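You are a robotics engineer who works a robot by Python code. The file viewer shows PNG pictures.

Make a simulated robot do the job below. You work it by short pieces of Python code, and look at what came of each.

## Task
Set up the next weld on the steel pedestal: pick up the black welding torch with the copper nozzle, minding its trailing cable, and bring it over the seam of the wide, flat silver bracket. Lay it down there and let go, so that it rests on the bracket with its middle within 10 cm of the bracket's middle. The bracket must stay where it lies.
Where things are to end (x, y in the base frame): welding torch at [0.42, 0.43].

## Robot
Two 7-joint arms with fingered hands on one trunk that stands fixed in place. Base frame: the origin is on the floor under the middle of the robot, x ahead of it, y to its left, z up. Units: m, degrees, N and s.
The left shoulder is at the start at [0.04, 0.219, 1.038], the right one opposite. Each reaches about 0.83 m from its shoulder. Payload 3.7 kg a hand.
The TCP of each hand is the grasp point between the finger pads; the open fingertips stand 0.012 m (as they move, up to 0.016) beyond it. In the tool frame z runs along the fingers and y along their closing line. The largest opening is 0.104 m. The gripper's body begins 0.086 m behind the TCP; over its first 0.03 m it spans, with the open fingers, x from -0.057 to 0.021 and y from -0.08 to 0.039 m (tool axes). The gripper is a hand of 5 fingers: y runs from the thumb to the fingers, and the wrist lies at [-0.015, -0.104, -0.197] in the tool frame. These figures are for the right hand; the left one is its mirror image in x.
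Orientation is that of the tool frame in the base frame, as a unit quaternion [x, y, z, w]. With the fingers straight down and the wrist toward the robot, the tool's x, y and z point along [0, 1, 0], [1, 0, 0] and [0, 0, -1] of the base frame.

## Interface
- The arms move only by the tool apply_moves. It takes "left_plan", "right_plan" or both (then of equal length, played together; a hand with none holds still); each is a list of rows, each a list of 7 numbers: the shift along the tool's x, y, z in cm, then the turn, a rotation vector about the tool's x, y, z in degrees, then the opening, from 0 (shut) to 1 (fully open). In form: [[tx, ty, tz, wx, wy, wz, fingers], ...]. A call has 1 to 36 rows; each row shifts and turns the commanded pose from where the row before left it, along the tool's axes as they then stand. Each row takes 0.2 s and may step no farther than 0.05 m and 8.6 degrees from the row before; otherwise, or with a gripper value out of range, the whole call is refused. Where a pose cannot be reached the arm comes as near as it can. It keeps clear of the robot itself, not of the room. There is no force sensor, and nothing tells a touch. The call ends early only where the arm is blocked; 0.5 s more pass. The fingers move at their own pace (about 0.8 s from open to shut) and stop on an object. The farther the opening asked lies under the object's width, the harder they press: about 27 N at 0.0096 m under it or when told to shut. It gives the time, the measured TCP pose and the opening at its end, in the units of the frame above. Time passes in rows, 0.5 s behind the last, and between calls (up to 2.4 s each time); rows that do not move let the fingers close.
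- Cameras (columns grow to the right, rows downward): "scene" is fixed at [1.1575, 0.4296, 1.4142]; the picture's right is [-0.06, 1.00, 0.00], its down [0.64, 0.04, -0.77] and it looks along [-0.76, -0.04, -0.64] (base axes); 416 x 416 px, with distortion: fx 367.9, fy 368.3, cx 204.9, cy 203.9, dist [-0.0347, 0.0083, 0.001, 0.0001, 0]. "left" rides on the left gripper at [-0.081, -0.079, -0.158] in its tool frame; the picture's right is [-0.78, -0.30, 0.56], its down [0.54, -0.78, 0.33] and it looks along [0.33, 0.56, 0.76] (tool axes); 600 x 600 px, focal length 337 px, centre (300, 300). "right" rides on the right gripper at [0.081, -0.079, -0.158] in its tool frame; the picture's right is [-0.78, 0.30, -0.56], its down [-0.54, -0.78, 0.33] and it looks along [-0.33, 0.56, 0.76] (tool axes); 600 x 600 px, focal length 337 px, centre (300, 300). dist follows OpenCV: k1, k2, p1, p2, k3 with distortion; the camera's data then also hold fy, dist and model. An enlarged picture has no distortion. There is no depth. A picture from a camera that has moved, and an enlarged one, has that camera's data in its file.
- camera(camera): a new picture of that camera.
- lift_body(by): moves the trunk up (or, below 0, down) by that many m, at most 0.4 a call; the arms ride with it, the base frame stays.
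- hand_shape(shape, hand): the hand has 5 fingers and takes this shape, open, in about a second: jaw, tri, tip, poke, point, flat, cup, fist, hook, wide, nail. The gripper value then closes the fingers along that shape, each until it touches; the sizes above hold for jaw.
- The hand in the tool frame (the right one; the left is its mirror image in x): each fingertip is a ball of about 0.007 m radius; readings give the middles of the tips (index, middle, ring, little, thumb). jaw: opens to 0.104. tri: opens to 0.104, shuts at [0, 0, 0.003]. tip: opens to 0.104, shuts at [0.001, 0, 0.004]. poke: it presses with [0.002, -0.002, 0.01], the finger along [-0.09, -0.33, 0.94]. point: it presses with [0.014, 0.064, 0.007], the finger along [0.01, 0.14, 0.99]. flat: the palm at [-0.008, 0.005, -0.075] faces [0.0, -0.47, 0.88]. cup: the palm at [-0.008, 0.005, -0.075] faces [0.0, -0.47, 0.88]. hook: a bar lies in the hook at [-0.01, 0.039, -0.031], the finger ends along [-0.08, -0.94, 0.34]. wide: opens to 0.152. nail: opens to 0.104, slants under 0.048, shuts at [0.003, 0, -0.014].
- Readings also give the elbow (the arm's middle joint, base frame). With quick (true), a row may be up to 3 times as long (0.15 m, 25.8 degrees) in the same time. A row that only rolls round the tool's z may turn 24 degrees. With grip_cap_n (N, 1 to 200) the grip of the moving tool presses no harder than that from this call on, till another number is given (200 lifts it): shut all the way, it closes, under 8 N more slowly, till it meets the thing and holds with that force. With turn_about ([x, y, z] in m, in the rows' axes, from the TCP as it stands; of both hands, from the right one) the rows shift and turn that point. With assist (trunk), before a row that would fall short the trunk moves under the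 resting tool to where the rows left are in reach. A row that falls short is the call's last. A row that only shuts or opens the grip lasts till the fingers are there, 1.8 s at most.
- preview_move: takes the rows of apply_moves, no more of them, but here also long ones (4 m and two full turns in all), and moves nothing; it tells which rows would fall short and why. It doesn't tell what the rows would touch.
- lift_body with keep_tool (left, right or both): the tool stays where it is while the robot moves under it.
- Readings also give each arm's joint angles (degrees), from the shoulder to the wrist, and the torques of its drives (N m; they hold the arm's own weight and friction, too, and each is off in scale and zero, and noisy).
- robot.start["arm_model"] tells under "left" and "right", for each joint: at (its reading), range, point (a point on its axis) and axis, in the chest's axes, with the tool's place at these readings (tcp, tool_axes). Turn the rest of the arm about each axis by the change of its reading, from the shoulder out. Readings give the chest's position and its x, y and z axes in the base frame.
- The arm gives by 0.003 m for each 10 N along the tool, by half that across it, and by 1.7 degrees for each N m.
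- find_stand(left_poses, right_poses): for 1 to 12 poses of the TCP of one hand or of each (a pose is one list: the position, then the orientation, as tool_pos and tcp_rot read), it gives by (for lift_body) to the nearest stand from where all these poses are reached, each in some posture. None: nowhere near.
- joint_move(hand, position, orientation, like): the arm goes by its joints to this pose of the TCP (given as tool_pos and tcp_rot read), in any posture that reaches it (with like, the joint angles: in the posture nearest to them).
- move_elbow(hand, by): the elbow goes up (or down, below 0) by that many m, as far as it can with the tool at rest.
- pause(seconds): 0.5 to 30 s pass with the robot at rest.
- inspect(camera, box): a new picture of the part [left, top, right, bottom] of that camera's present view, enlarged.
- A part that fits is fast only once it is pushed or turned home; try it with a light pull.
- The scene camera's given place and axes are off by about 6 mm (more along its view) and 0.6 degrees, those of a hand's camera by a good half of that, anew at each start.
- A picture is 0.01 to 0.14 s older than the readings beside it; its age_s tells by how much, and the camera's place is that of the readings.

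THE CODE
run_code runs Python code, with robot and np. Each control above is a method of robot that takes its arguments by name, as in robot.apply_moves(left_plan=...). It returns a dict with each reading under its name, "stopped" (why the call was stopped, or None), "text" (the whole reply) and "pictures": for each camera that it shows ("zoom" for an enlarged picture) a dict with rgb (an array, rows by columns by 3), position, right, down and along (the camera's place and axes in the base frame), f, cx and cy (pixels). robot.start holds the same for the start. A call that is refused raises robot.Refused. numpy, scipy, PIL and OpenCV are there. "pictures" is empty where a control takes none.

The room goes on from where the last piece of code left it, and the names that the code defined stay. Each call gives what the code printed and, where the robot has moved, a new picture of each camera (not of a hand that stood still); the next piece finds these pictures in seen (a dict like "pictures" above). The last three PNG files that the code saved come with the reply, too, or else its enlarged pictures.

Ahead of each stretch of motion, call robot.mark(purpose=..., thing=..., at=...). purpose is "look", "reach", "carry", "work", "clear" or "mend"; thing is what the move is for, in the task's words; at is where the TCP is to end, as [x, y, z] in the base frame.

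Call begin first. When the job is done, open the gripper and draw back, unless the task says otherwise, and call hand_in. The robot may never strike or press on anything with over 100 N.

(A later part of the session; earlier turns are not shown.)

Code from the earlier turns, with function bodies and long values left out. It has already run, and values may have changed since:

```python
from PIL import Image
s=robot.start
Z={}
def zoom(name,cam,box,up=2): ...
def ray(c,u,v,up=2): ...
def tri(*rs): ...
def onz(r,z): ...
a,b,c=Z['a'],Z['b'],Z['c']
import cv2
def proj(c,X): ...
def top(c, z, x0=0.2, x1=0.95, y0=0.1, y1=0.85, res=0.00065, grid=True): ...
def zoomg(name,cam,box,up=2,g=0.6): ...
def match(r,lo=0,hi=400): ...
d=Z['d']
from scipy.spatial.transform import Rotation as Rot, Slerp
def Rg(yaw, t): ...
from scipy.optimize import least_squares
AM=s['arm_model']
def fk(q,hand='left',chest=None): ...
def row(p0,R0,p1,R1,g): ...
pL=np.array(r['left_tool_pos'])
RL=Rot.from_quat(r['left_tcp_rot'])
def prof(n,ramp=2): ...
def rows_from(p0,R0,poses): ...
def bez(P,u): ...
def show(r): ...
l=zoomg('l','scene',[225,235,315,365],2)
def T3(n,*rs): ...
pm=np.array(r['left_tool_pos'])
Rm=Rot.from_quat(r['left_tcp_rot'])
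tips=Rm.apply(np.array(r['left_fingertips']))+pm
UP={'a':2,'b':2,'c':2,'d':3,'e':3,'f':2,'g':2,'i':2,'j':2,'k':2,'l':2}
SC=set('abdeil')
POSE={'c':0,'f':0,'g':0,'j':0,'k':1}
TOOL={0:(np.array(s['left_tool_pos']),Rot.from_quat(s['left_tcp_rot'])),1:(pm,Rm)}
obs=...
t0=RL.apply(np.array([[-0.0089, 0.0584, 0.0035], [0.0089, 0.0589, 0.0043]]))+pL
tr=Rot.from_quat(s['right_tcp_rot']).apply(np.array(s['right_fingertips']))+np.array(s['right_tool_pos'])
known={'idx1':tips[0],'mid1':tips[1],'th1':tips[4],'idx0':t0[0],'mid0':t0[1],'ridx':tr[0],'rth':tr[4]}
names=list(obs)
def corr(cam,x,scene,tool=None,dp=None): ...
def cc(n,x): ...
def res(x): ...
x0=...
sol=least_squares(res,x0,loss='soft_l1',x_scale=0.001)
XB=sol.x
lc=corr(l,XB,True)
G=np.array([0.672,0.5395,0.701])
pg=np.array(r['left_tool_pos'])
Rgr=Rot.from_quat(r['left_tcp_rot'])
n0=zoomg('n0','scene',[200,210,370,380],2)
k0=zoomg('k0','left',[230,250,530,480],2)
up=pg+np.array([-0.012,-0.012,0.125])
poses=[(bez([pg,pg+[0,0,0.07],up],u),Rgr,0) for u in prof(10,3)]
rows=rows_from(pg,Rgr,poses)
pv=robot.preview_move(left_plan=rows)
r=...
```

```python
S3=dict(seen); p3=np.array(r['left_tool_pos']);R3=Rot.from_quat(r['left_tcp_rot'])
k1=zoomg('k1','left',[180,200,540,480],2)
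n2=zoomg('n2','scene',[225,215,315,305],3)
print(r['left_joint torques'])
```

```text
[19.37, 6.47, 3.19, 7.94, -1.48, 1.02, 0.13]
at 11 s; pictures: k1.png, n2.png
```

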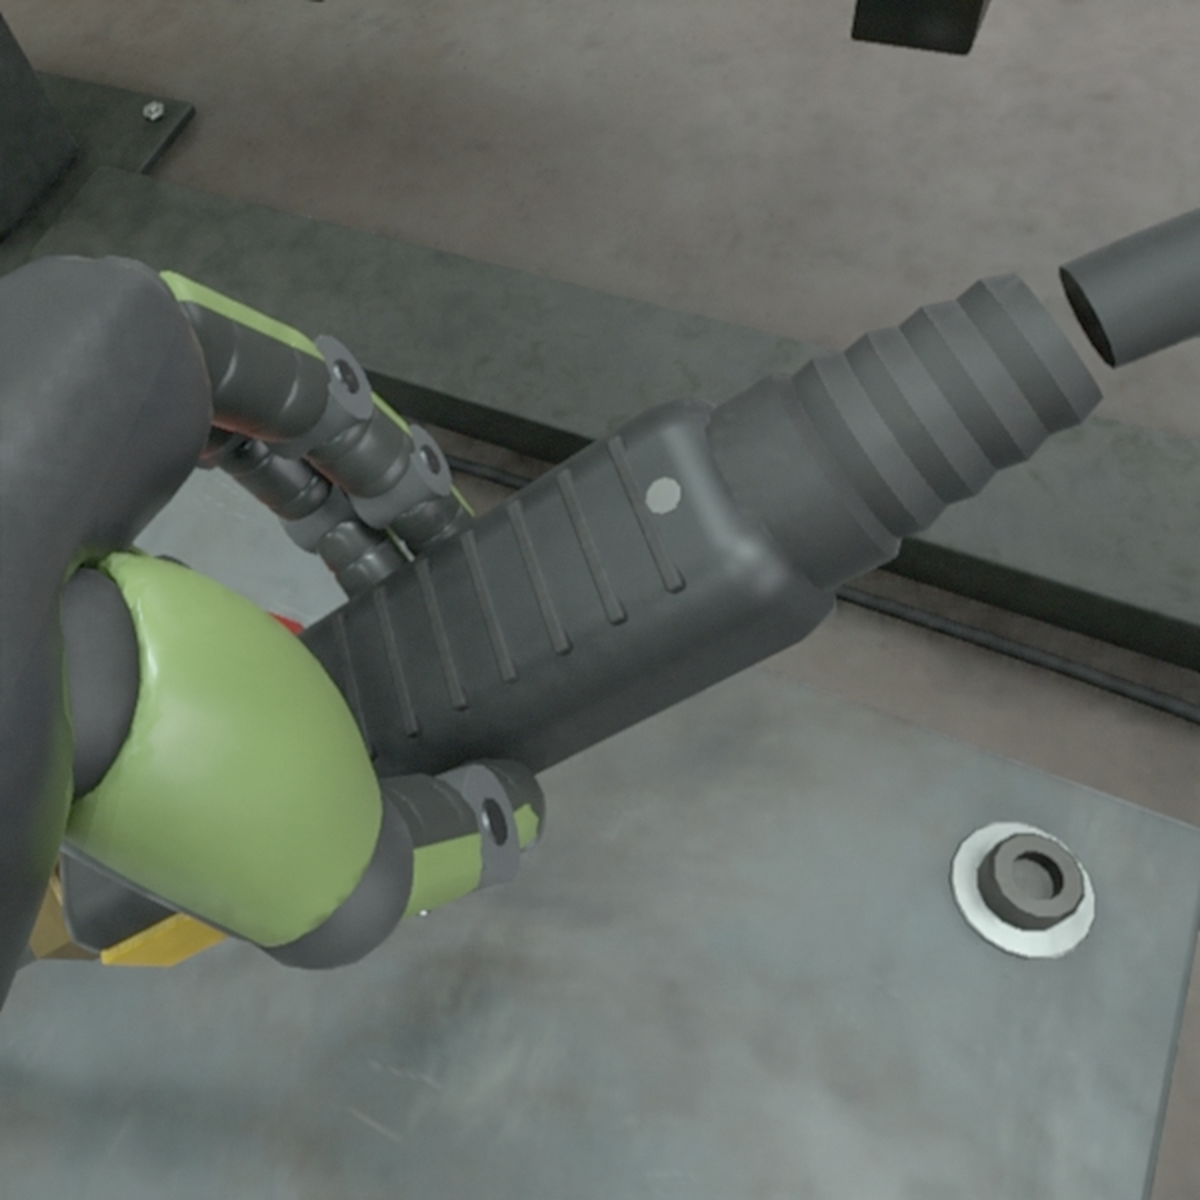

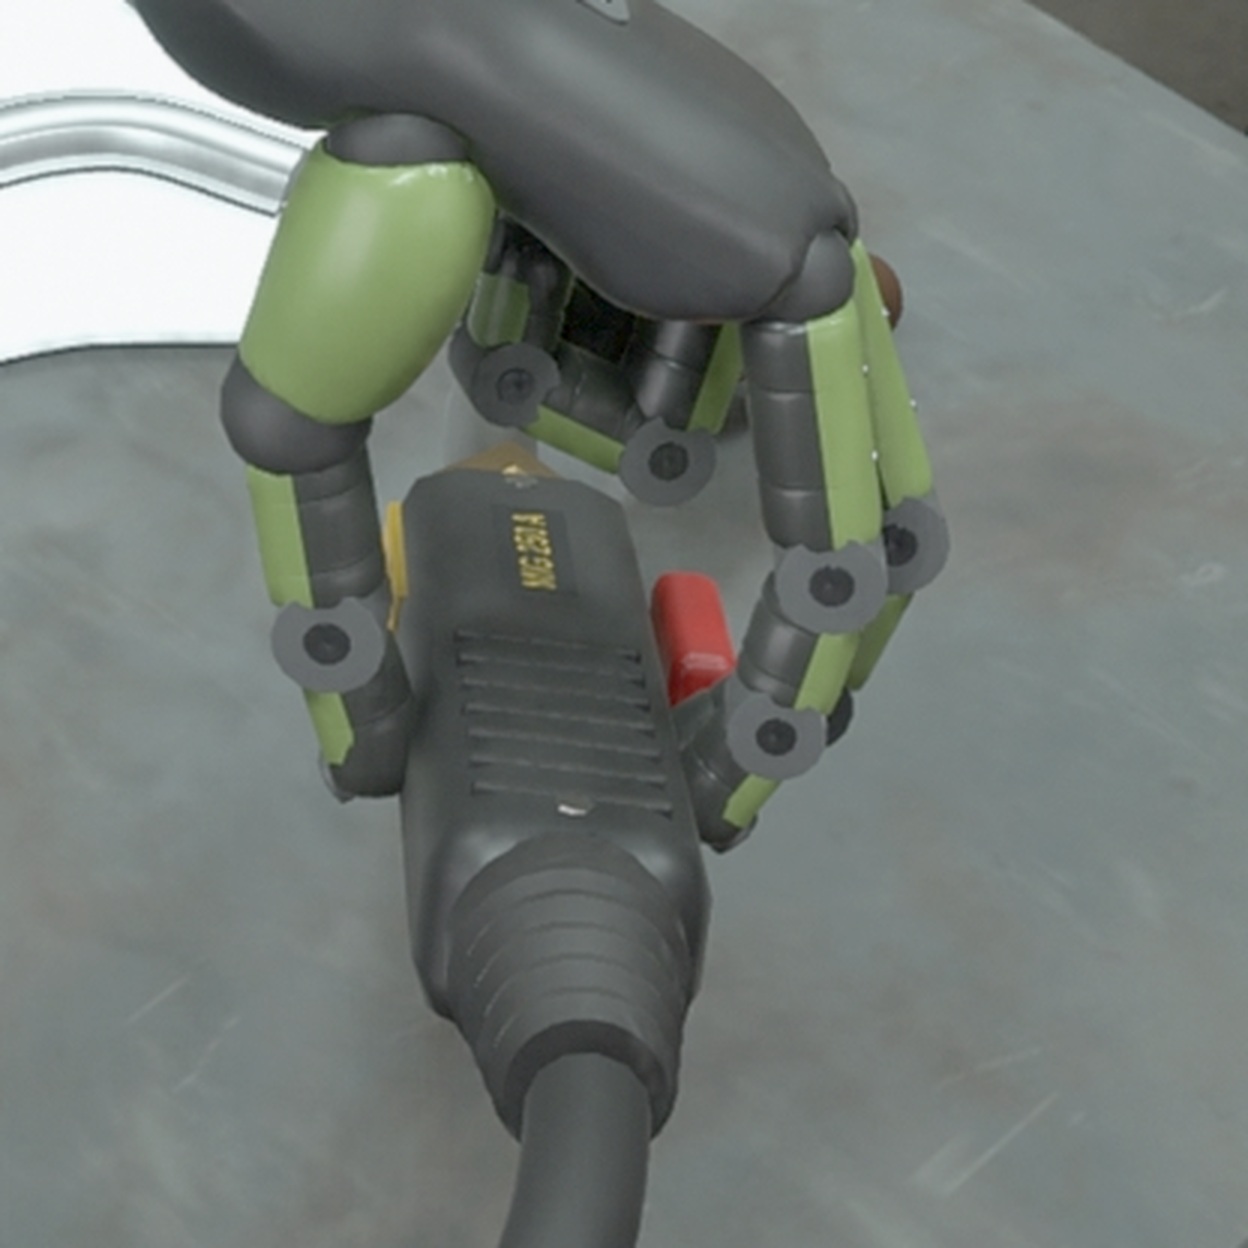

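```python
def sc(c): return corr(c,XB,True)
def hc(c,R): return corr(c,XB,False,R)
XP=dict(zip(names,XB[24:].reshape(-1,3)))
ac=sc(a)
M={'screw':XP['screw'],'g1n':XP['g1n'],'g1f':XP['g1f'],'g7n':XP['g7n'],'g7f':XP['g7f'],
   'screwF':onz(ray(ac,305,324),0.7148),'tip':onz(ray(ac,426,86),0.697),'collar':onz(ray(ac,346,140),0.697),'bend':onz(ray(ac,300,190),0.697),
   'nut':onz(ray(ac,300,300),0.697),'end':onz(ray(ac,329,712),0.697),'yelF':onz(ray(ac,263,324),0.706)}
for n,v in M.items(): print(n,v)
O=np.array([0.672,0.5405,0.697])
def fitpose(ob,x0):
    def rs(x):
        Rr=Rot.from_rotvec(x[3:]);o=[]
        for n,(p,dd) in ob: o+=list(np.cross(Rr.apply(M[n]-O)+x[:3]-p,dd))
        return np.array(o)*1000
    so=least_squares(rs,x0);return so.x[:3],Rot.from_rotvec(so.x[3:]),np.abs(so.fun).max()
k1c,n2c=hc(k1,R3),sc(n2)
ob=[('screw',ray(k1c,663,495)),('g7n',ray(k1c,675,585)),('g7f',ray(k1c,615,440)),('g1f',ray(k1c,337,613)),('g1n',ray(k1c,372,753)),
    ('screw',ray(n2c,575,805,3)),('screwF',ray(n2c,520,481,3)),('g1n',ray(n2c,458,633,3)),('g1f',ray(n2c,640,655,3)),('g7n',ray(n2c,474,787,3)),('g7f',ray(n2c,670,808,3)),('tip',ray(n2c,880,285,3))]
tp,tR,er=fitpose(ob,np.r_[p3,0,-0.4,0]);print(tp,tR.as_euler('xyz',degrees=True),er)
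for n in M: print(n,tR.apply(M[n]-O)+tp)
print('tips in torch frame',tR.inv().apply(R3.apply(np.array(r['left_fingertips']))+p3-tp))
k0c,n0c=hc(k0,Rgr),sc(n0)
ob=[('screw',ray(k0c,686,418)),('g7n',ray(k0c,699,516)),('g7f',ray(k0c,620,353)),('g1f',ray(k0c,222,488)),('g1n',ray(k0c,268,662)),('screw',ray(n0c,314,574)),('tip',ray(n0c,435,88))]
tp0,tR0,er=fitpose(ob,np.r_[pg,0,0,0]);print(tp0,tR0.as_euler('xyz',degrees=True),er)
print('tips in torch frame at grasp',tR0.inv().apply(Rgr.apply(np.array([[-0.0093, 0.0235, 0.0046], [0.01, 0.0258, 0.0034],[-0.0004, -0.0251, 0.0032]]))+pg-tp0))
```

```text
screw [0.726  0.5406 0.7153]
g1n [0.6621 0.5275 0.7135]
g1f [0.6621 0.554  0.7144]
g7n [0.7219 0.5272 0.714 ]
g7f [0.7221 0.5537 0.7143]
screwF [0.5879 0.5407 0.7148]
tip [0.3939 0.6246 0.697 ]
collar [0.4411 0.5746 0.697 ]
bend [0.4811 0.5465 0.697 ]
nut [0.558  0.5419 0.697 ]
end [0.778  0.5408 0.697 ]
yelF [0.582  0.5211 0.706 ]
[0.6588 0.5273 0.821 ] [ -0.7163 -27.8701  -3.1815] 0.9709269958398381
screw [0.6979 0.5255 0.8625]
g1n [0.6416 0.5155 0.8311]
g1f [0.6428 0.5419 0.8316]
g7n [0.6942 0.5122 0.8595]
g7f [0.6958 0.5387 0.8596]
screwF [0.5763 0.5323 0.7974]
tip [0.4185 0.625  0.6901]
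collar [0.4571 0.5727 0.7127]
bend [0.4907 0.5427 0.7317]
nut [0.5583 0.5343 0.7677]
end [0.7524 0.5224 0.8706]
yelF [0.574  0.5127 0.7871]
tips in torch frame [[ 0.0078  0.0224  0.0027]
 [-0.0076  0.0244  0.0032]
 [-0.0183 -0.008   0.0721]
 [-0.0307 -0.0097  0.0773]
 [ 0.0028 -0.0258  0.0018]]
[0.6716 0.5373 0.698 ] [-0.7696  0.1954 -1.6739] 0.3046667463911107
tips in torch frame at grasp [[ 0.01    0.0244  0.0025]
 [-0.0082  0.0262 -0.0042]
 [ 0.0028 -0.0244 -0.0007]]
at 11 s; pictures: none, as the robot has not moved
```

```python
def axes(q,hand='left'):
    m=AM[hand];R=np.eye(3);A=[]
    for i in range(7):
        ax=np.array(m['axis'][i]);ax=ax/np.linalg.norm(ax);A.append(R@ax)
        R=R@Rot.from_rotvec(ax*np.radians(q[i]-m['at'][i])).as_matrix()
    return np.array(A)
D=[([0.0, 62.0, 38.5, 118.9, 69.6, -98.8, 9.9],[5.47, 13.2, 4.78, 1.48, -0.15, 0.755, 0.04]),
([56.7, 30.9, -18.1, 47.6, -2.1, -75.2, 90.3],[15.69, 4.92, 1.84, 5.67, -0.78, 0.41, 0.01]),
([58.1, 26.6, -19.4, 31.8, -5.5, -62.3, 94.8],[17.11, 6.5, 1.63, 6.97, -1.13, 0.52, 0.1]),
([58.8, 32.3, -18.0, 56.0, -0.8, -84.4, 88.1],[19.37, 6.47, 3.19, 7.94, -1.48, 1.02, 0.13])]
for q,t in D:
    A=axes(q);tcp,Rt,pts=fk(q)
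    print('M wrist',np.linalg.solve(A[4:],t[4:]),'r',tcp-pts[5],'lever z',np.array([np.cross(tcp-pts[i],[0,0,1])@A[i] for i in range(7)]))
q,t=D[3];A=axes(q);tcp,Rt,pts=fk(q)
print('pitch torque coeff',A@np.array([0,1,0]),'\nroll',A@np.array([1,0,0]),'\nyaw',A@np.array([0,0,1]))
print(np.array(D[3][1])-D[1][1])
```

```text
M wrist [-0.0135 -0.7689  0.0374] r [ 0.1045 -0.0147 -0.1972] lever z [ 0.3283  0.2393  0.2902  0.0854 -0.0081  0.1049  0.0091]
M wrist [ 0.836  -0.3368  0.105 ] r [ 0.0936  0.1058 -0.1734] lever z [ 0.6193  0.1756  0.0903  0.3466 -0.0884  0.0998  0.0227]
M wrist [ 1.2933 -0.56    0.2441] r [ 0.0933  0.1056 -0.1737] lever z [ 0.6294  0.1684  0.0416  0.3499 -0.0819  0.0918  0.0227]
M wrist [ 1.593  -0.8557  0.1917] r [ 0.0952  0.1053 -0.1728] lever z [ 0.6145  0.1591  0.108   0.3378 -0.0903  0.105   0.0229]
pitch torque coeff [-1.     -0.002  -0.5354 -0.8026 -0.0814 -0.7942 -0.6072] 
roll [ 0.      0.5171 -0.7235  0.2752 -0.9294  0.2787 -0.3314] 
yaw [-0.0023  0.8559  0.4358 -0.5292 -0.3599 -0.5399  0.7221]
[ 3.68  1.55  1.35  2.27 -0.7   0.61  0.12]
at 11 s; pictures: none, as the robot has not moved
```

```python
bc=sc(b)
x0_,x1_,y0_,y1_,rs_=0.12,0.80,0.15,0.75,0.0007
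base=top(sc(Z['w']),0.683,x0_,x1_,y0_,y1_,rs_)
outl=np.array([onz(ray(bc,u,v),0.683)[:2] for u,v in [(143,486),(215,520),(230,517),(470,383),(550,363),(662,361),(714,326),(675,287),(590,252),(515,188),(503,189),(378,252),(315,374)]])
rib=np.array([onz(ray(bc,u,v),0.686)[:2] for u,v in [(297,425),(400,354),(470,306),(520,285),(570,281),(628,298)]])
mm=cv2.moments((outl*1000).astype(np.float32));print('centroid',mm['m10']/mm['m00'],mm['m01']/mm['m00'],'minrect',cv2.minAreaRect((outl*1000).astype(np.float32)));print(rib)
def px(P): P=np.atleast_2d(P);return np.c_[(P[:,1]-y0_)/rs_,(P[:,0]-x0_)/rs_].astype(np.int32)
def draw(im,cen,yaw,col):
    Rz=Rot.from_euler('z',yaw,degrees=True)
    W=lambda P:Rz.apply(np.c_[np.atleast_2d(P)[:,:2]-O[:2],np.zeros(len(np.atleast_2d(P)))])[:,:2]+cen
    cv2.polylines(im,[px(W([[0.57,0.522],[0.74,0.522],[0.74,0.559],[0.57,0.559]]))],True,col,2)
    cv2.polylines(im,[px(W([[0.83,0.5405],[0.56,0.5405],[0.51,0.541],M['bend'][:2],M['collar'][:2],M['tip'][:2]]))],False,col,2)
    for q in ([0.586,0.573],[0.625,0.545],O[:2]): cv2.circle(im,tuple(px(W(q))[0]),5,col,-1)
    print(cen,yaw,'bbox mid',W([0.586,0.573]),'com',W([0.625,0.545]),'tip',W(M['tip'][:2]))
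im=base.copy()
draw(im,np.array([0.475,0.392]),-25,(255,0,0))
draw(im,np.array([0.462,0.372]),-38,(0,255,0))
cv2.circle(im,tuple(px([0.42,0.43])[0]),7,(255,0,255),2)
Image.fromarray(im).save('plan.png')
```

```text
centroid 417.587432208422 413.2099272449875 minrect ((444.5126647949219, 388.48638916015625), (160.64572143554688, 311.4463195800781), 40.7249870300293)
[[0.4944 0.3354]
 [0.4401 0.3848]
 [0.4009 0.4207]
 [0.3823 0.4478]
 [0.3773 0.4756]
 [0.3889 0.5075]]
[0.475 0.392] -25 bbox mid [[0.4108 0.4578]] com [[0.4343 0.4159]] tip [[0.2585 0.5858]]
[0.462 0.372] -38 bbox mid [[0.4142 0.4506]] com [[0.4277 0.4045]] tip [[0.2946 0.6095]]
at 11 s; pictures: plan.png
```

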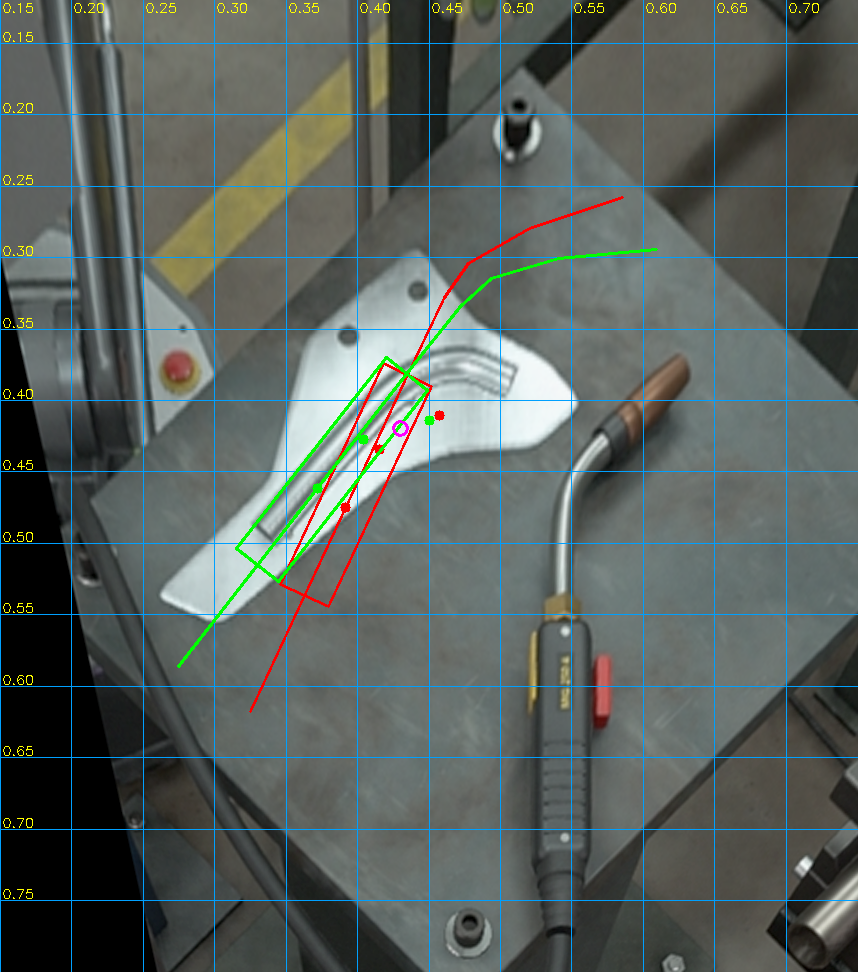

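```python
tipv=M['tip']-O
tip3=tR.apply(tipv)+tp
off=p3-tp
def on_arc(tip,yaw,th): return np.array(tip)-Rot.from_euler('yz',[-th,yaw],degrees=True).apply(tipv)
print(on_arc(tip3,-3.2,27.9)+off,p3)
e0=p3-on_arc(tip3,-3.2,27.9)
poses=[]
for u in prof(10,3):
    poses.append((on_arc(tip3,-3.2-13*u,27.9+19*u)+e0+[0,0,0.022*u],Rot.from_euler('z',-13*u,degrees=True)*R3,0))
rows=rows_from(p3,R3,poses);print(poses[-1][0])
pv=robot.preview_move(left_plan=rows);print(pv['text'])
if 'every row is in reach' in pv['text']:
    robot.mark(purpose='carry',thing='welding torch',at=poses[-1][0].tolist())
    r=robot.apply_moves(left_plan=rows);show(r)
    k2=zoomg('k2','left',[180,120,540,480],2)
    n3=zoomg('n3','scene',[130,150,330,350],3)
```

```text
[0.6576 0.5265 0.8262] [0.6572 0.5266 0.827 ]
[0.5755 0.4905 0.9219]
every row is in reach
left fingertips at the last pose, as now bent (base frame): [[0.59, 0.51, 0.923], [0.576, 0.515, 0.916], [0.527, 0.497, 0.972], [0.515, 0.499, 0.972], [0.572, 0.465, 0.92]]
time_s 13.6
stopped None
left_tool_pos [0.5765, 0.491, 0.9233]
left_tcp_rot [0.111, 0.972, -0.021, 0.205]
left_grip_width 0.0288
left_fingertips [[-0.0078, 0.0228, 0.0038], [0.0085, 0.0243, 0.0042], [0.0241, -0.0035, -0.0649], [0.0369, -0.0044, -0.0694], [-0.0007, -0.0249, 0.0025]]
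left_joint angles [52.4, 42.5, -11.1, 89.0, 12.7, -104.3, 76.1]
left_joint torques [15.72, 7.21, 5.01, 5.35, -1.15, 1.49, 0.16]
left_elbow [0.2397, 0.4309, 0.9077]
right_tool_pos [0.5384, 0.0681, 0.9798]
right_elbow [0.3367, -0.2248, 1.1465]
chest position [0.0021, 0.0032, 1.0359]
at 14 s; pictures: scene, left, k2.png, n3.png
```

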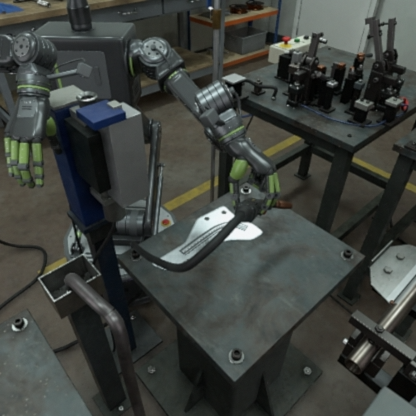

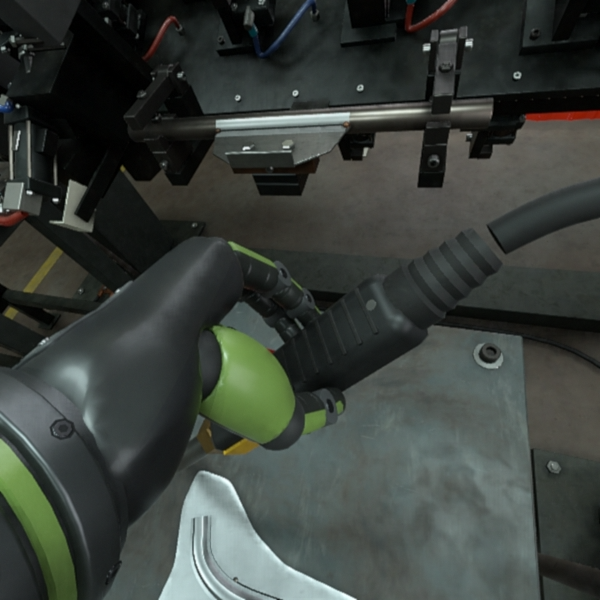

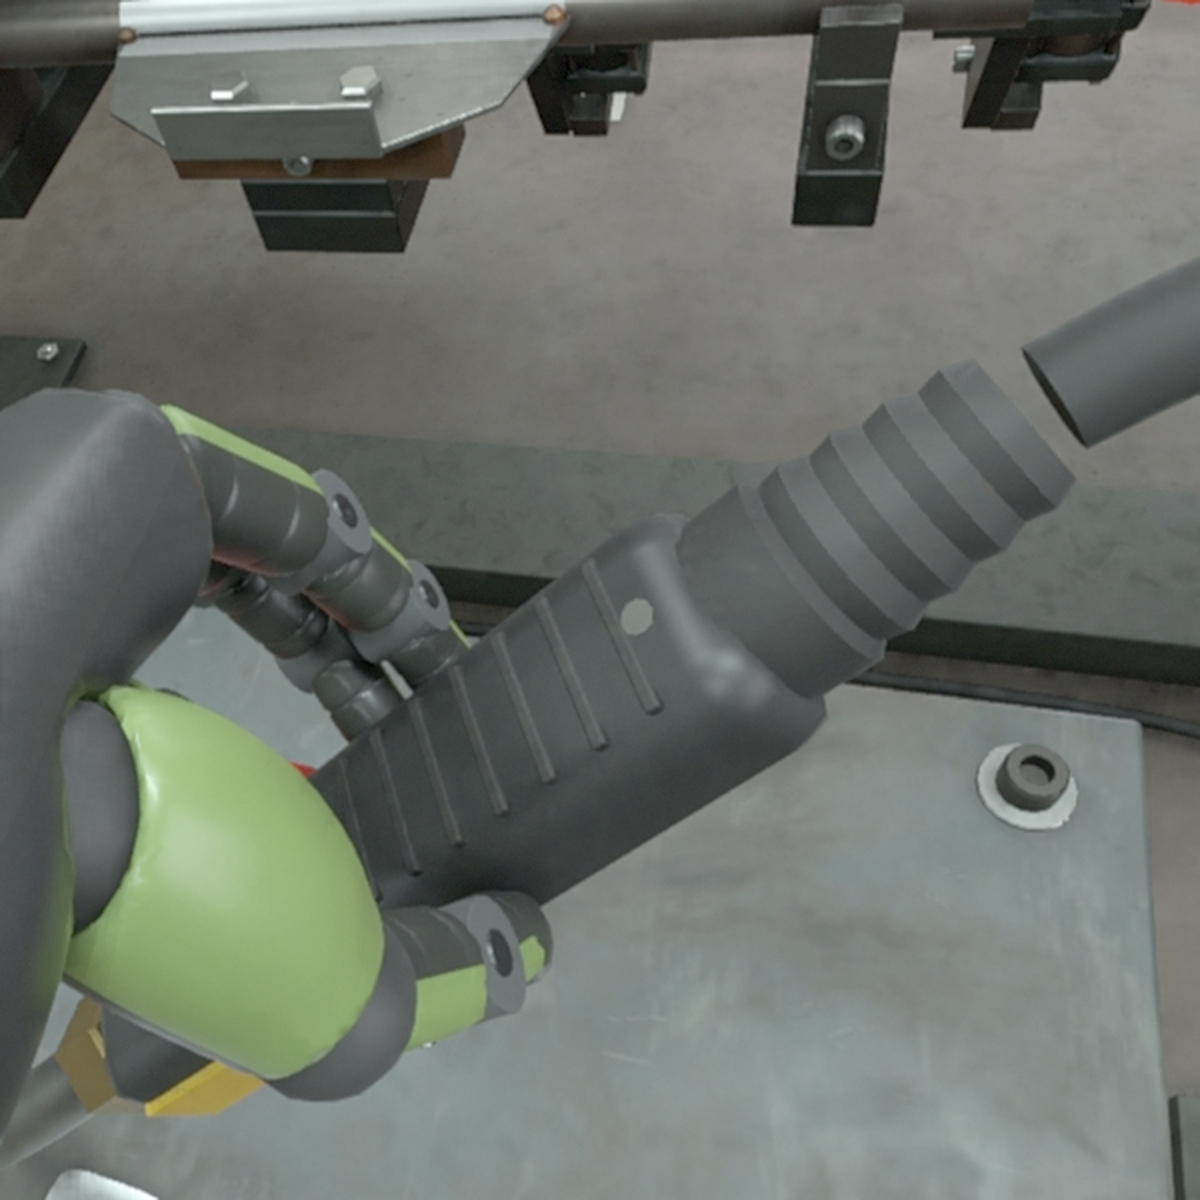

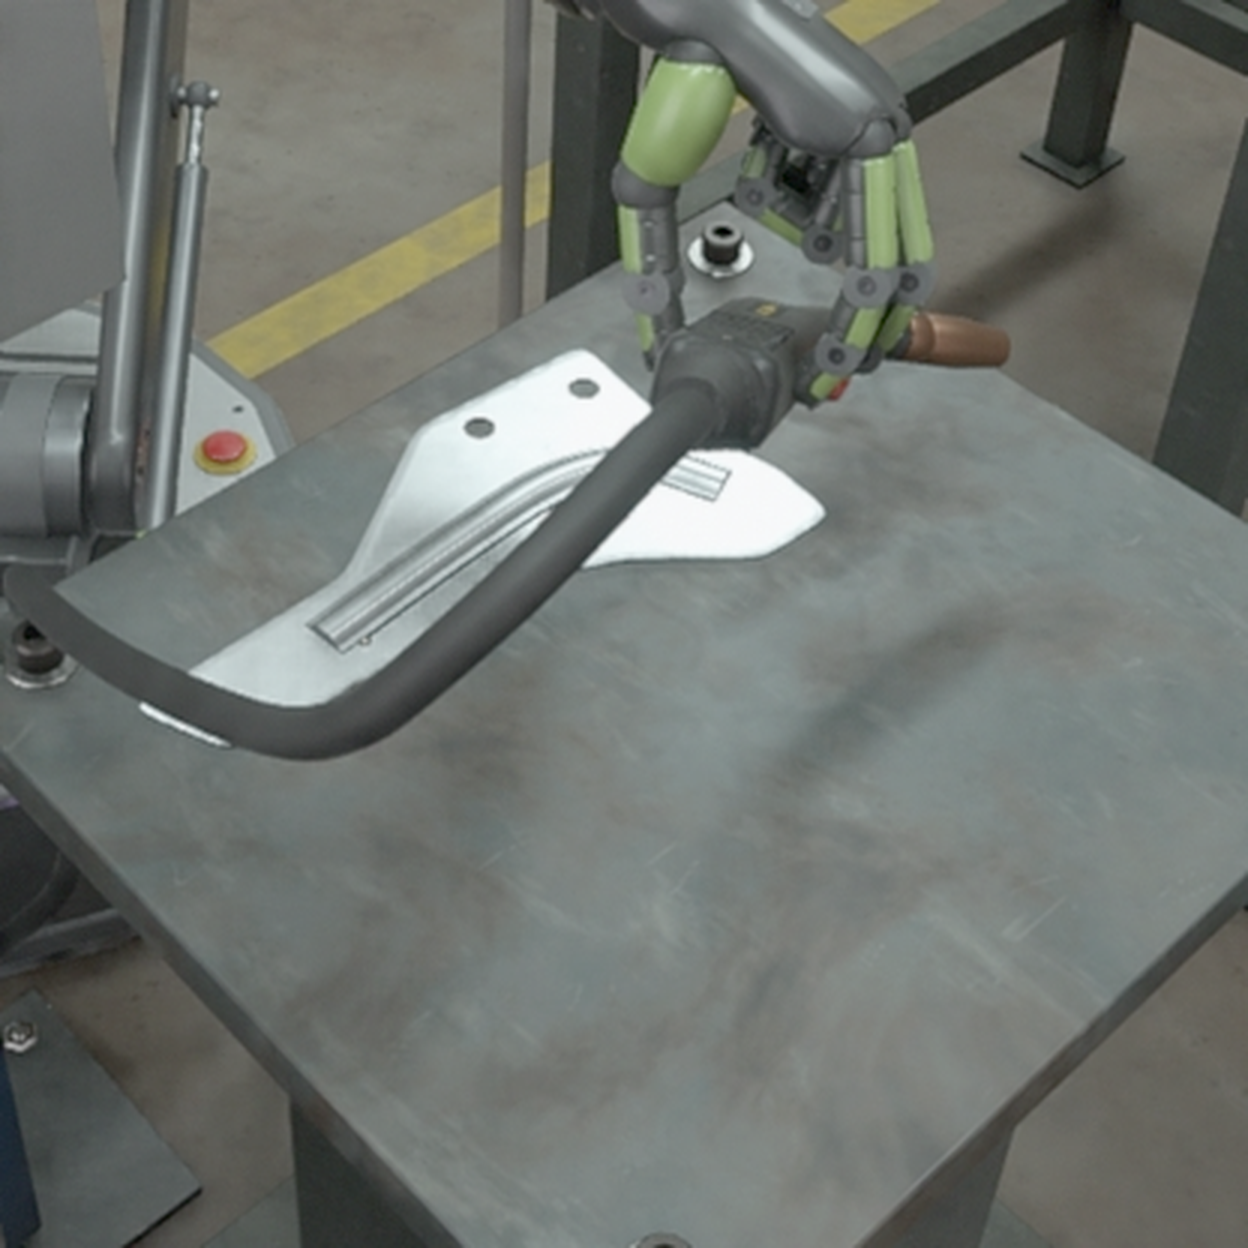

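```python
S4=dict(seen); p4=np.array(r['left_tool_pos']);R4=Rot.from_quat(r['left_tcp_rot'])
k2c,n3c=hc(k2,R4),sc(n3)
ob=[('screw',ray(k2c,637,616)),('g7n',ray(k2c,654,708)),('g7f',ray(k2c,588,563)),('g1f',ray(k2c,340,762)),('g1n',ray(k2c,377,895)),('tip',ray(n3c,1003,347,3))]
tp4,tR4,er=fitpose(ob,np.r_[p4,0,-0.6,-0.2]);print(tp4,tR4.as_euler('xyz',degrees=True),er)
for n in M: print(n,tR4.apply(M[n]-O)+tp4)
print('tips in torch frame',tR4.inv().apply(R4.apply(np.array(r['left_fingertips']))+p4-tp4))
print('holes',onz(ray(n3c,480,428,3),0.6835),onz(ray(n3c,584,388,3),0.6835))
# rib height from the first views
cc0=cc('c',XB)
print('rib end',tri(ray(bc,283,418),ray(cc0,798,394)),tri(ray(bc,311,440),ray(cc0,726,394)),tri(ray(bc,297,421),ray(cc0,760,388)))
print('station',tri(ray(sc(d),853,770,3),ray(cc('g',XB),772,93)))
o=zoomg('o','scene',[170,238,200,268],2)
o2=zoomg('o2','left',[170,450,320,600],2)
```

```text
[0.5789 0.4898 0.9161] [ -1.8132 -33.1832 -13.6102] 0.47349324236600765
screw [0.6132 0.4822 0.9609]
g1n [0.5589 0.4818 0.9248]
g1f [0.5651 0.5075 0.9248]
g7n [0.6072 0.4698 0.9579]
g7f [0.6139 0.4955 0.9576]
screwF [0.5011 0.5094 0.8849]
tip [0.3738 0.626  0.7616]
collar [0.3996 0.5683 0.7887]
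bend [0.4251 0.5332 0.8114]
nut [0.4865 0.5136 0.8536]
end [0.6652 0.4692 0.9741]
yelF [0.4961 0.4902 0.8749]
tips in torch frame [[ 0.0087  0.0234  0.0034]
 [-0.0074  0.0247  0.0057]
 [-0.0113 -0.006   0.0752]
 [-0.0232 -0.0073  0.0817]
 [ 0.0023 -0.0244  0.0039]]
holes [0.3565 0.3942 0.6835] [0.3245 0.4429 0.6835]
rib end (array([0.4883, 0.3265, 0.6843]), [0.0009, 0.0009]) (array([0.5033, 0.3438, 0.685 ]), [0.0003, 0.0003]) (array([0.4952, 0.3351, 0.69  ]), [0.0005, 0.0005])
station (array([0.4857, 0.2632, 0.8679]), [0.0001, 0.0001])
at 14 s; pictures: o.png, o2.png
```

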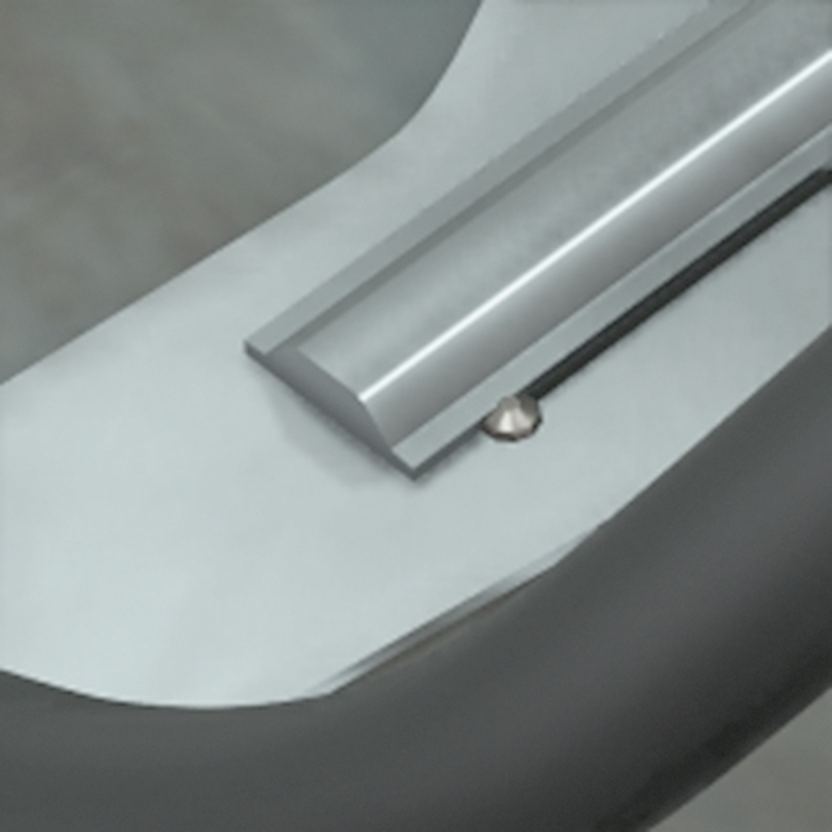

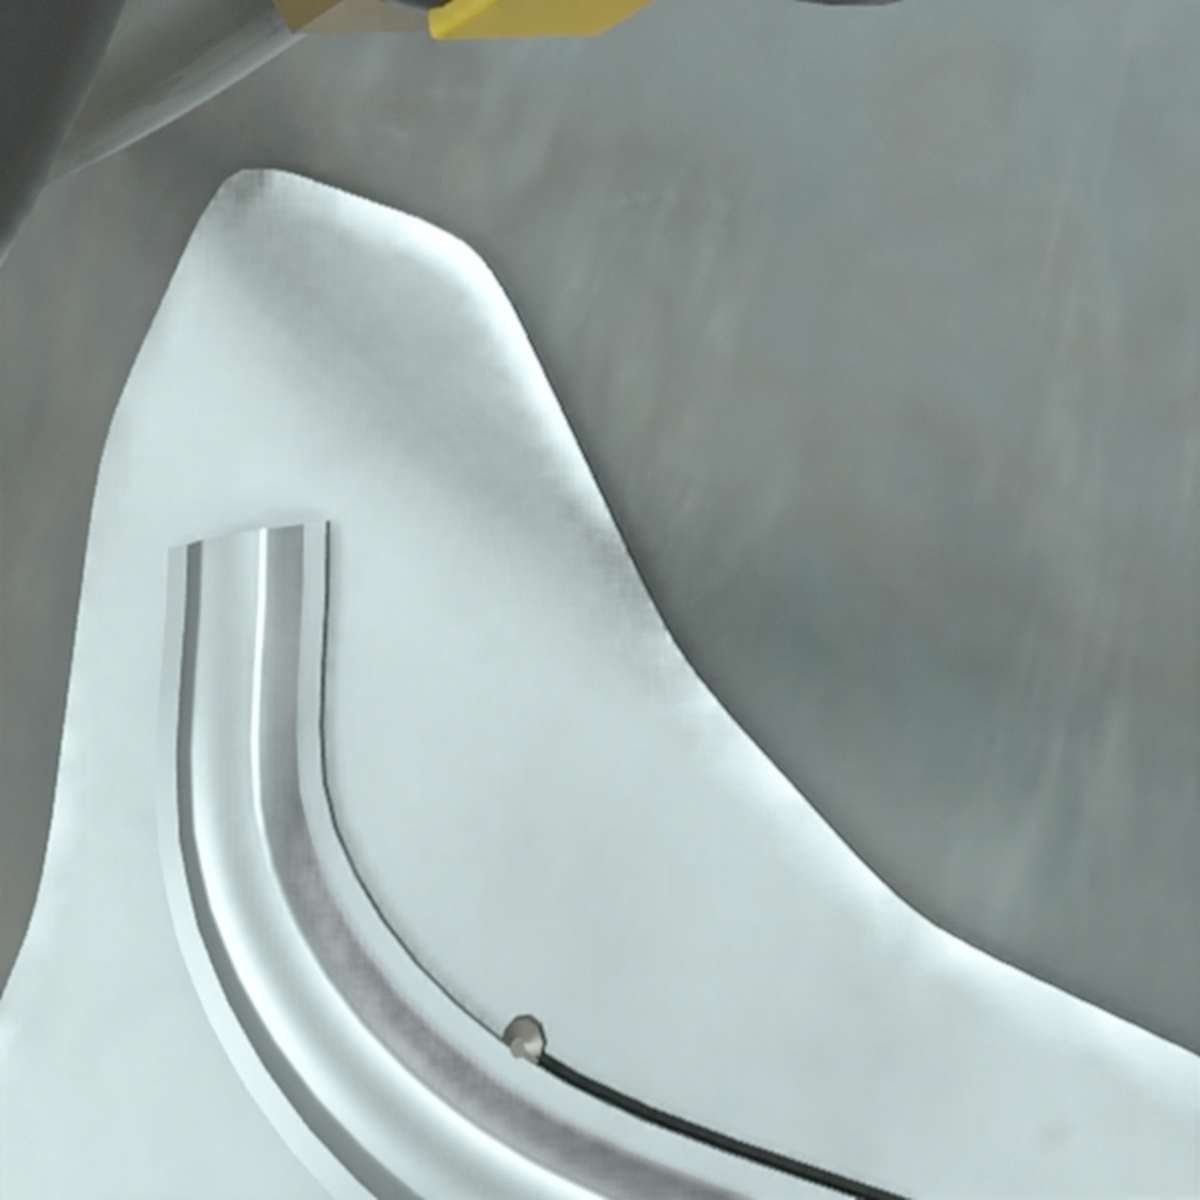

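```python
from scipy.ndimage import gaussian_filter1d
yawF=-24.;OF=np.array([0.485,0.386,0.699])
tipF=OF+Rot.from_euler('z',yawF,degrees=True).apply(tipv);tipF[2]=0.690
tip4=tR4.apply(tipv)+tp4
e4=p4-on_arc(tip4,-13.6,33.2)
PF=np.array([0.485,0.386,0.7065])
way=[]
for u in np.linspace(0,1,100,endpoint=False):
    tip=bez([tip4,[*(0.3*tip4[:2]+0.7*tipF[:2]),0.745],tipF],u)
    way.append([*(on_arc(tip,-13.6+(yawF+13.6)*u,33.2)+e4),(yawF+13.6)*u,0])
endp=on_arc(tipF,yawF,1.8)+e4
for u in np.linspace(0,1,100):
    way.append([*(on_arc(tipF,yawF,33.2-31.4*u)+e4+(PF-endp)*u),(yawF+13.6),-4*min(1,u*1.3)])
way=np.array(way);print('tipF',tipF,'corr',PF-endp)
pad=np.r_[2*way[0]-way[40:0:-1],way,2*way[-1]-way[-2:-42:-1]]
way=gaussian_filter1d(pad,12,axis=0)[40:-40]
sL=np.r_[0,np.cumsum(np.linalg.norm(np.diff(way[:,:3],axis=0),axis=1))]
v=np.array([1,2,3,3,3,3,3,3,3,3,3,2.6,2.2,1.8,1.3,0.9,0.6,0.35]);us=np.cumsum(v)/v.sum()
ax=Rot.from_euler('z',yawF,degrees=True).apply([1,0,0])
poses=[]
for u in us:
    w=np.array([np.interp(u*sL[-1],sL,way[:,j]) for j in range(5)])
    poses.append((w[:3],Rot.from_rotvec(ax*np.radians(w[4]))*Rot.from_euler('z',w[3],degrees=True)*R4,0))
rows=rows_from(p4,R4,poses)
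cor=np.array([0.486,0.263]);nf=np.array([-0.69,0.72])
for P,Rr,_ in poses:
    cam=P+Rr.apply([-0.081,-0.079,-0.158]);wr=P+Rr.apply([0.015,-0.104,-0.197])
    print(P,'cam',cam,round((cam[:2]-cor)@nf,3),'wrist',wr,round((wr[:2]-cor)@nf,3))
pv=robot.preview_move(left_plan=rows);print(pv['text'])
```

```text
tipF [0.2651 0.576  0.69  ] corr [ 0.0039 -0.0016 -0.0016]
[0.5696 0.4868 0.9217] cam [0.5613 0.4068 1.0985] 0.052 wrist [0.4547 0.4064 1.0954] 0.125
[0.556  0.4785 0.9182] cam [0.5464 0.3985 1.0951] 0.056 wrist [0.4399 0.3998 1.0919] 0.13
[0.5356 0.466  0.9122] cam [0.5242 0.3863 1.089 ] 0.062 wrist [0.4178 0.39   1.0859] 0.139
[0.5157 0.4538 0.9046] cam [0.5024 0.3744 1.0815] 0.069 wrist [0.3961 0.3806 1.0783] 0.147
[0.4964 0.4418 0.8953] cam [0.4811 0.3627 1.0722] 0.075 wrist [0.3749 0.3716 1.0691] 0.155
[0.4778 0.4302 0.8841] cam [0.4605 0.3516 1.061 ] 0.081 wrist [0.3546 0.3632 1.0578] 0.163
[0.4606 0.4191 0.8706] cam [0.4412 0.341  1.0475] 0.087 wrist [0.3356 0.3555 1.0443] 0.17
[0.4487 0.4084 0.8523] cam [0.4276 0.3314 1.0295] 0.09 wrist [0.3224 0.3484 1.0264] 0.174
[0.4524 0.4009 0.8296] cam [0.4315 0.326  1.0077] 0.083 wrist [0.3264 0.344  1.0049] 0.168
[0.4618 0.3963 0.8074] cam [0.4418 0.3236 0.9865] 0.074 wrist [0.3368 0.3417 0.9841] 0.16
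[0.4701 0.3926 0.7845] cam [0.4512 0.3223 0.9647] 0.067 wrist [0.3461 0.3404 0.9627] 0.152
[0.4759 0.39   0.7642] cam [0.4578 0.3217 0.9452] 0.062 wrist [0.3528 0.3398 0.9435] 0.147
[0.4797 0.3883 0.7466] cam [0.4622 0.3214 0.9282] 0.058 wrist [0.3571 0.3394 0.9268] 0.144
[0.482  0.3873 0.7321] cam [0.4648 0.321  0.914 ] 0.056 wrist [0.3598 0.339  0.9126] 0.142
[0.4834 0.3867 0.7216] cam [0.4663 0.3206 0.9035] 0.055 wrist [0.3612 0.3386 0.9022] 0.141
[0.4842 0.3863 0.7142] cam [0.4671 0.3203 0.8962] 0.054 wrist [0.3621 0.3384 0.8949] 0.14
[0.4847 0.3861 0.7094] cam [0.4677 0.3202 0.8914] 0.054 wrist [0.3626 0.3382 0.89  ] 0.139
[0.485  0.386  0.7065] cam [0.468  0.32   0.8885] 0.054 wrist [0.3629 0.3381 0.8872] 0.139
every row is in reach
left fingertips at the last pose, as now bent (base frame): [[0.503, 0.402, 0.704], [0.489, 0.408, 0.697], [0.44, 0.403, 0.756], [0.428, 0.407, 0.755], [0.477, 0.36, 0.706]]
at 14 s; pictures: scene
```

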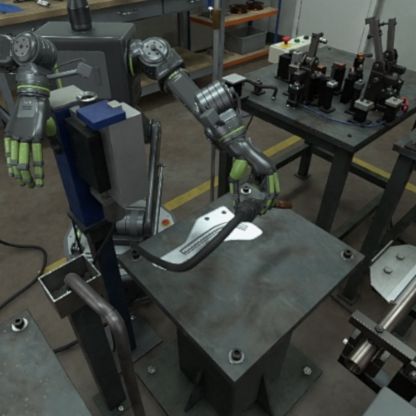

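```python
robot.mark(purpose='carry',thing='welding torch',at=PF.tolist())
r=robot.apply_moves(left_plan=rows);show(r)
k3=zoomg('k3','left',[150,200,550,600],2)
n4=zoomg('n4','scene',[120,150,290,320],3)
```

```text
time_s 17.8
stopped None
left_tool_pos [0.4852, 0.3855, 0.7099]
left_tcp_rot [0.192, 0.96, -0.076, 0.191]
left_grip_width 0.029
left_fingertips [[-0.0074, 0.0244, 0.0046], [0.009, 0.0235, 0.0025], [0.0241, -0.0035, -0.0649], [0.0369, -0.0044, -0.0694], [-0.0007, -0.0249, 0.0025]]
left_joint angles [8.5, 36.1, -3.5, 112.5, 9.4, -88.4, 86.0]
left_joint torques [5.71, 6.83, 3.44, 3.9, -0.19, -0.06, 0.09]
left_elbow [0.0965, 0.4068, 0.7882]
right_tool_pos [0.5383, 0.0676, 0.9798]
right_elbow [0.338, -0.2237, 1.1479]
chest position [0.0008, 0.0013, 1.0375]
at 18 s; pictures: scene, left, k3.png, n4.png
```

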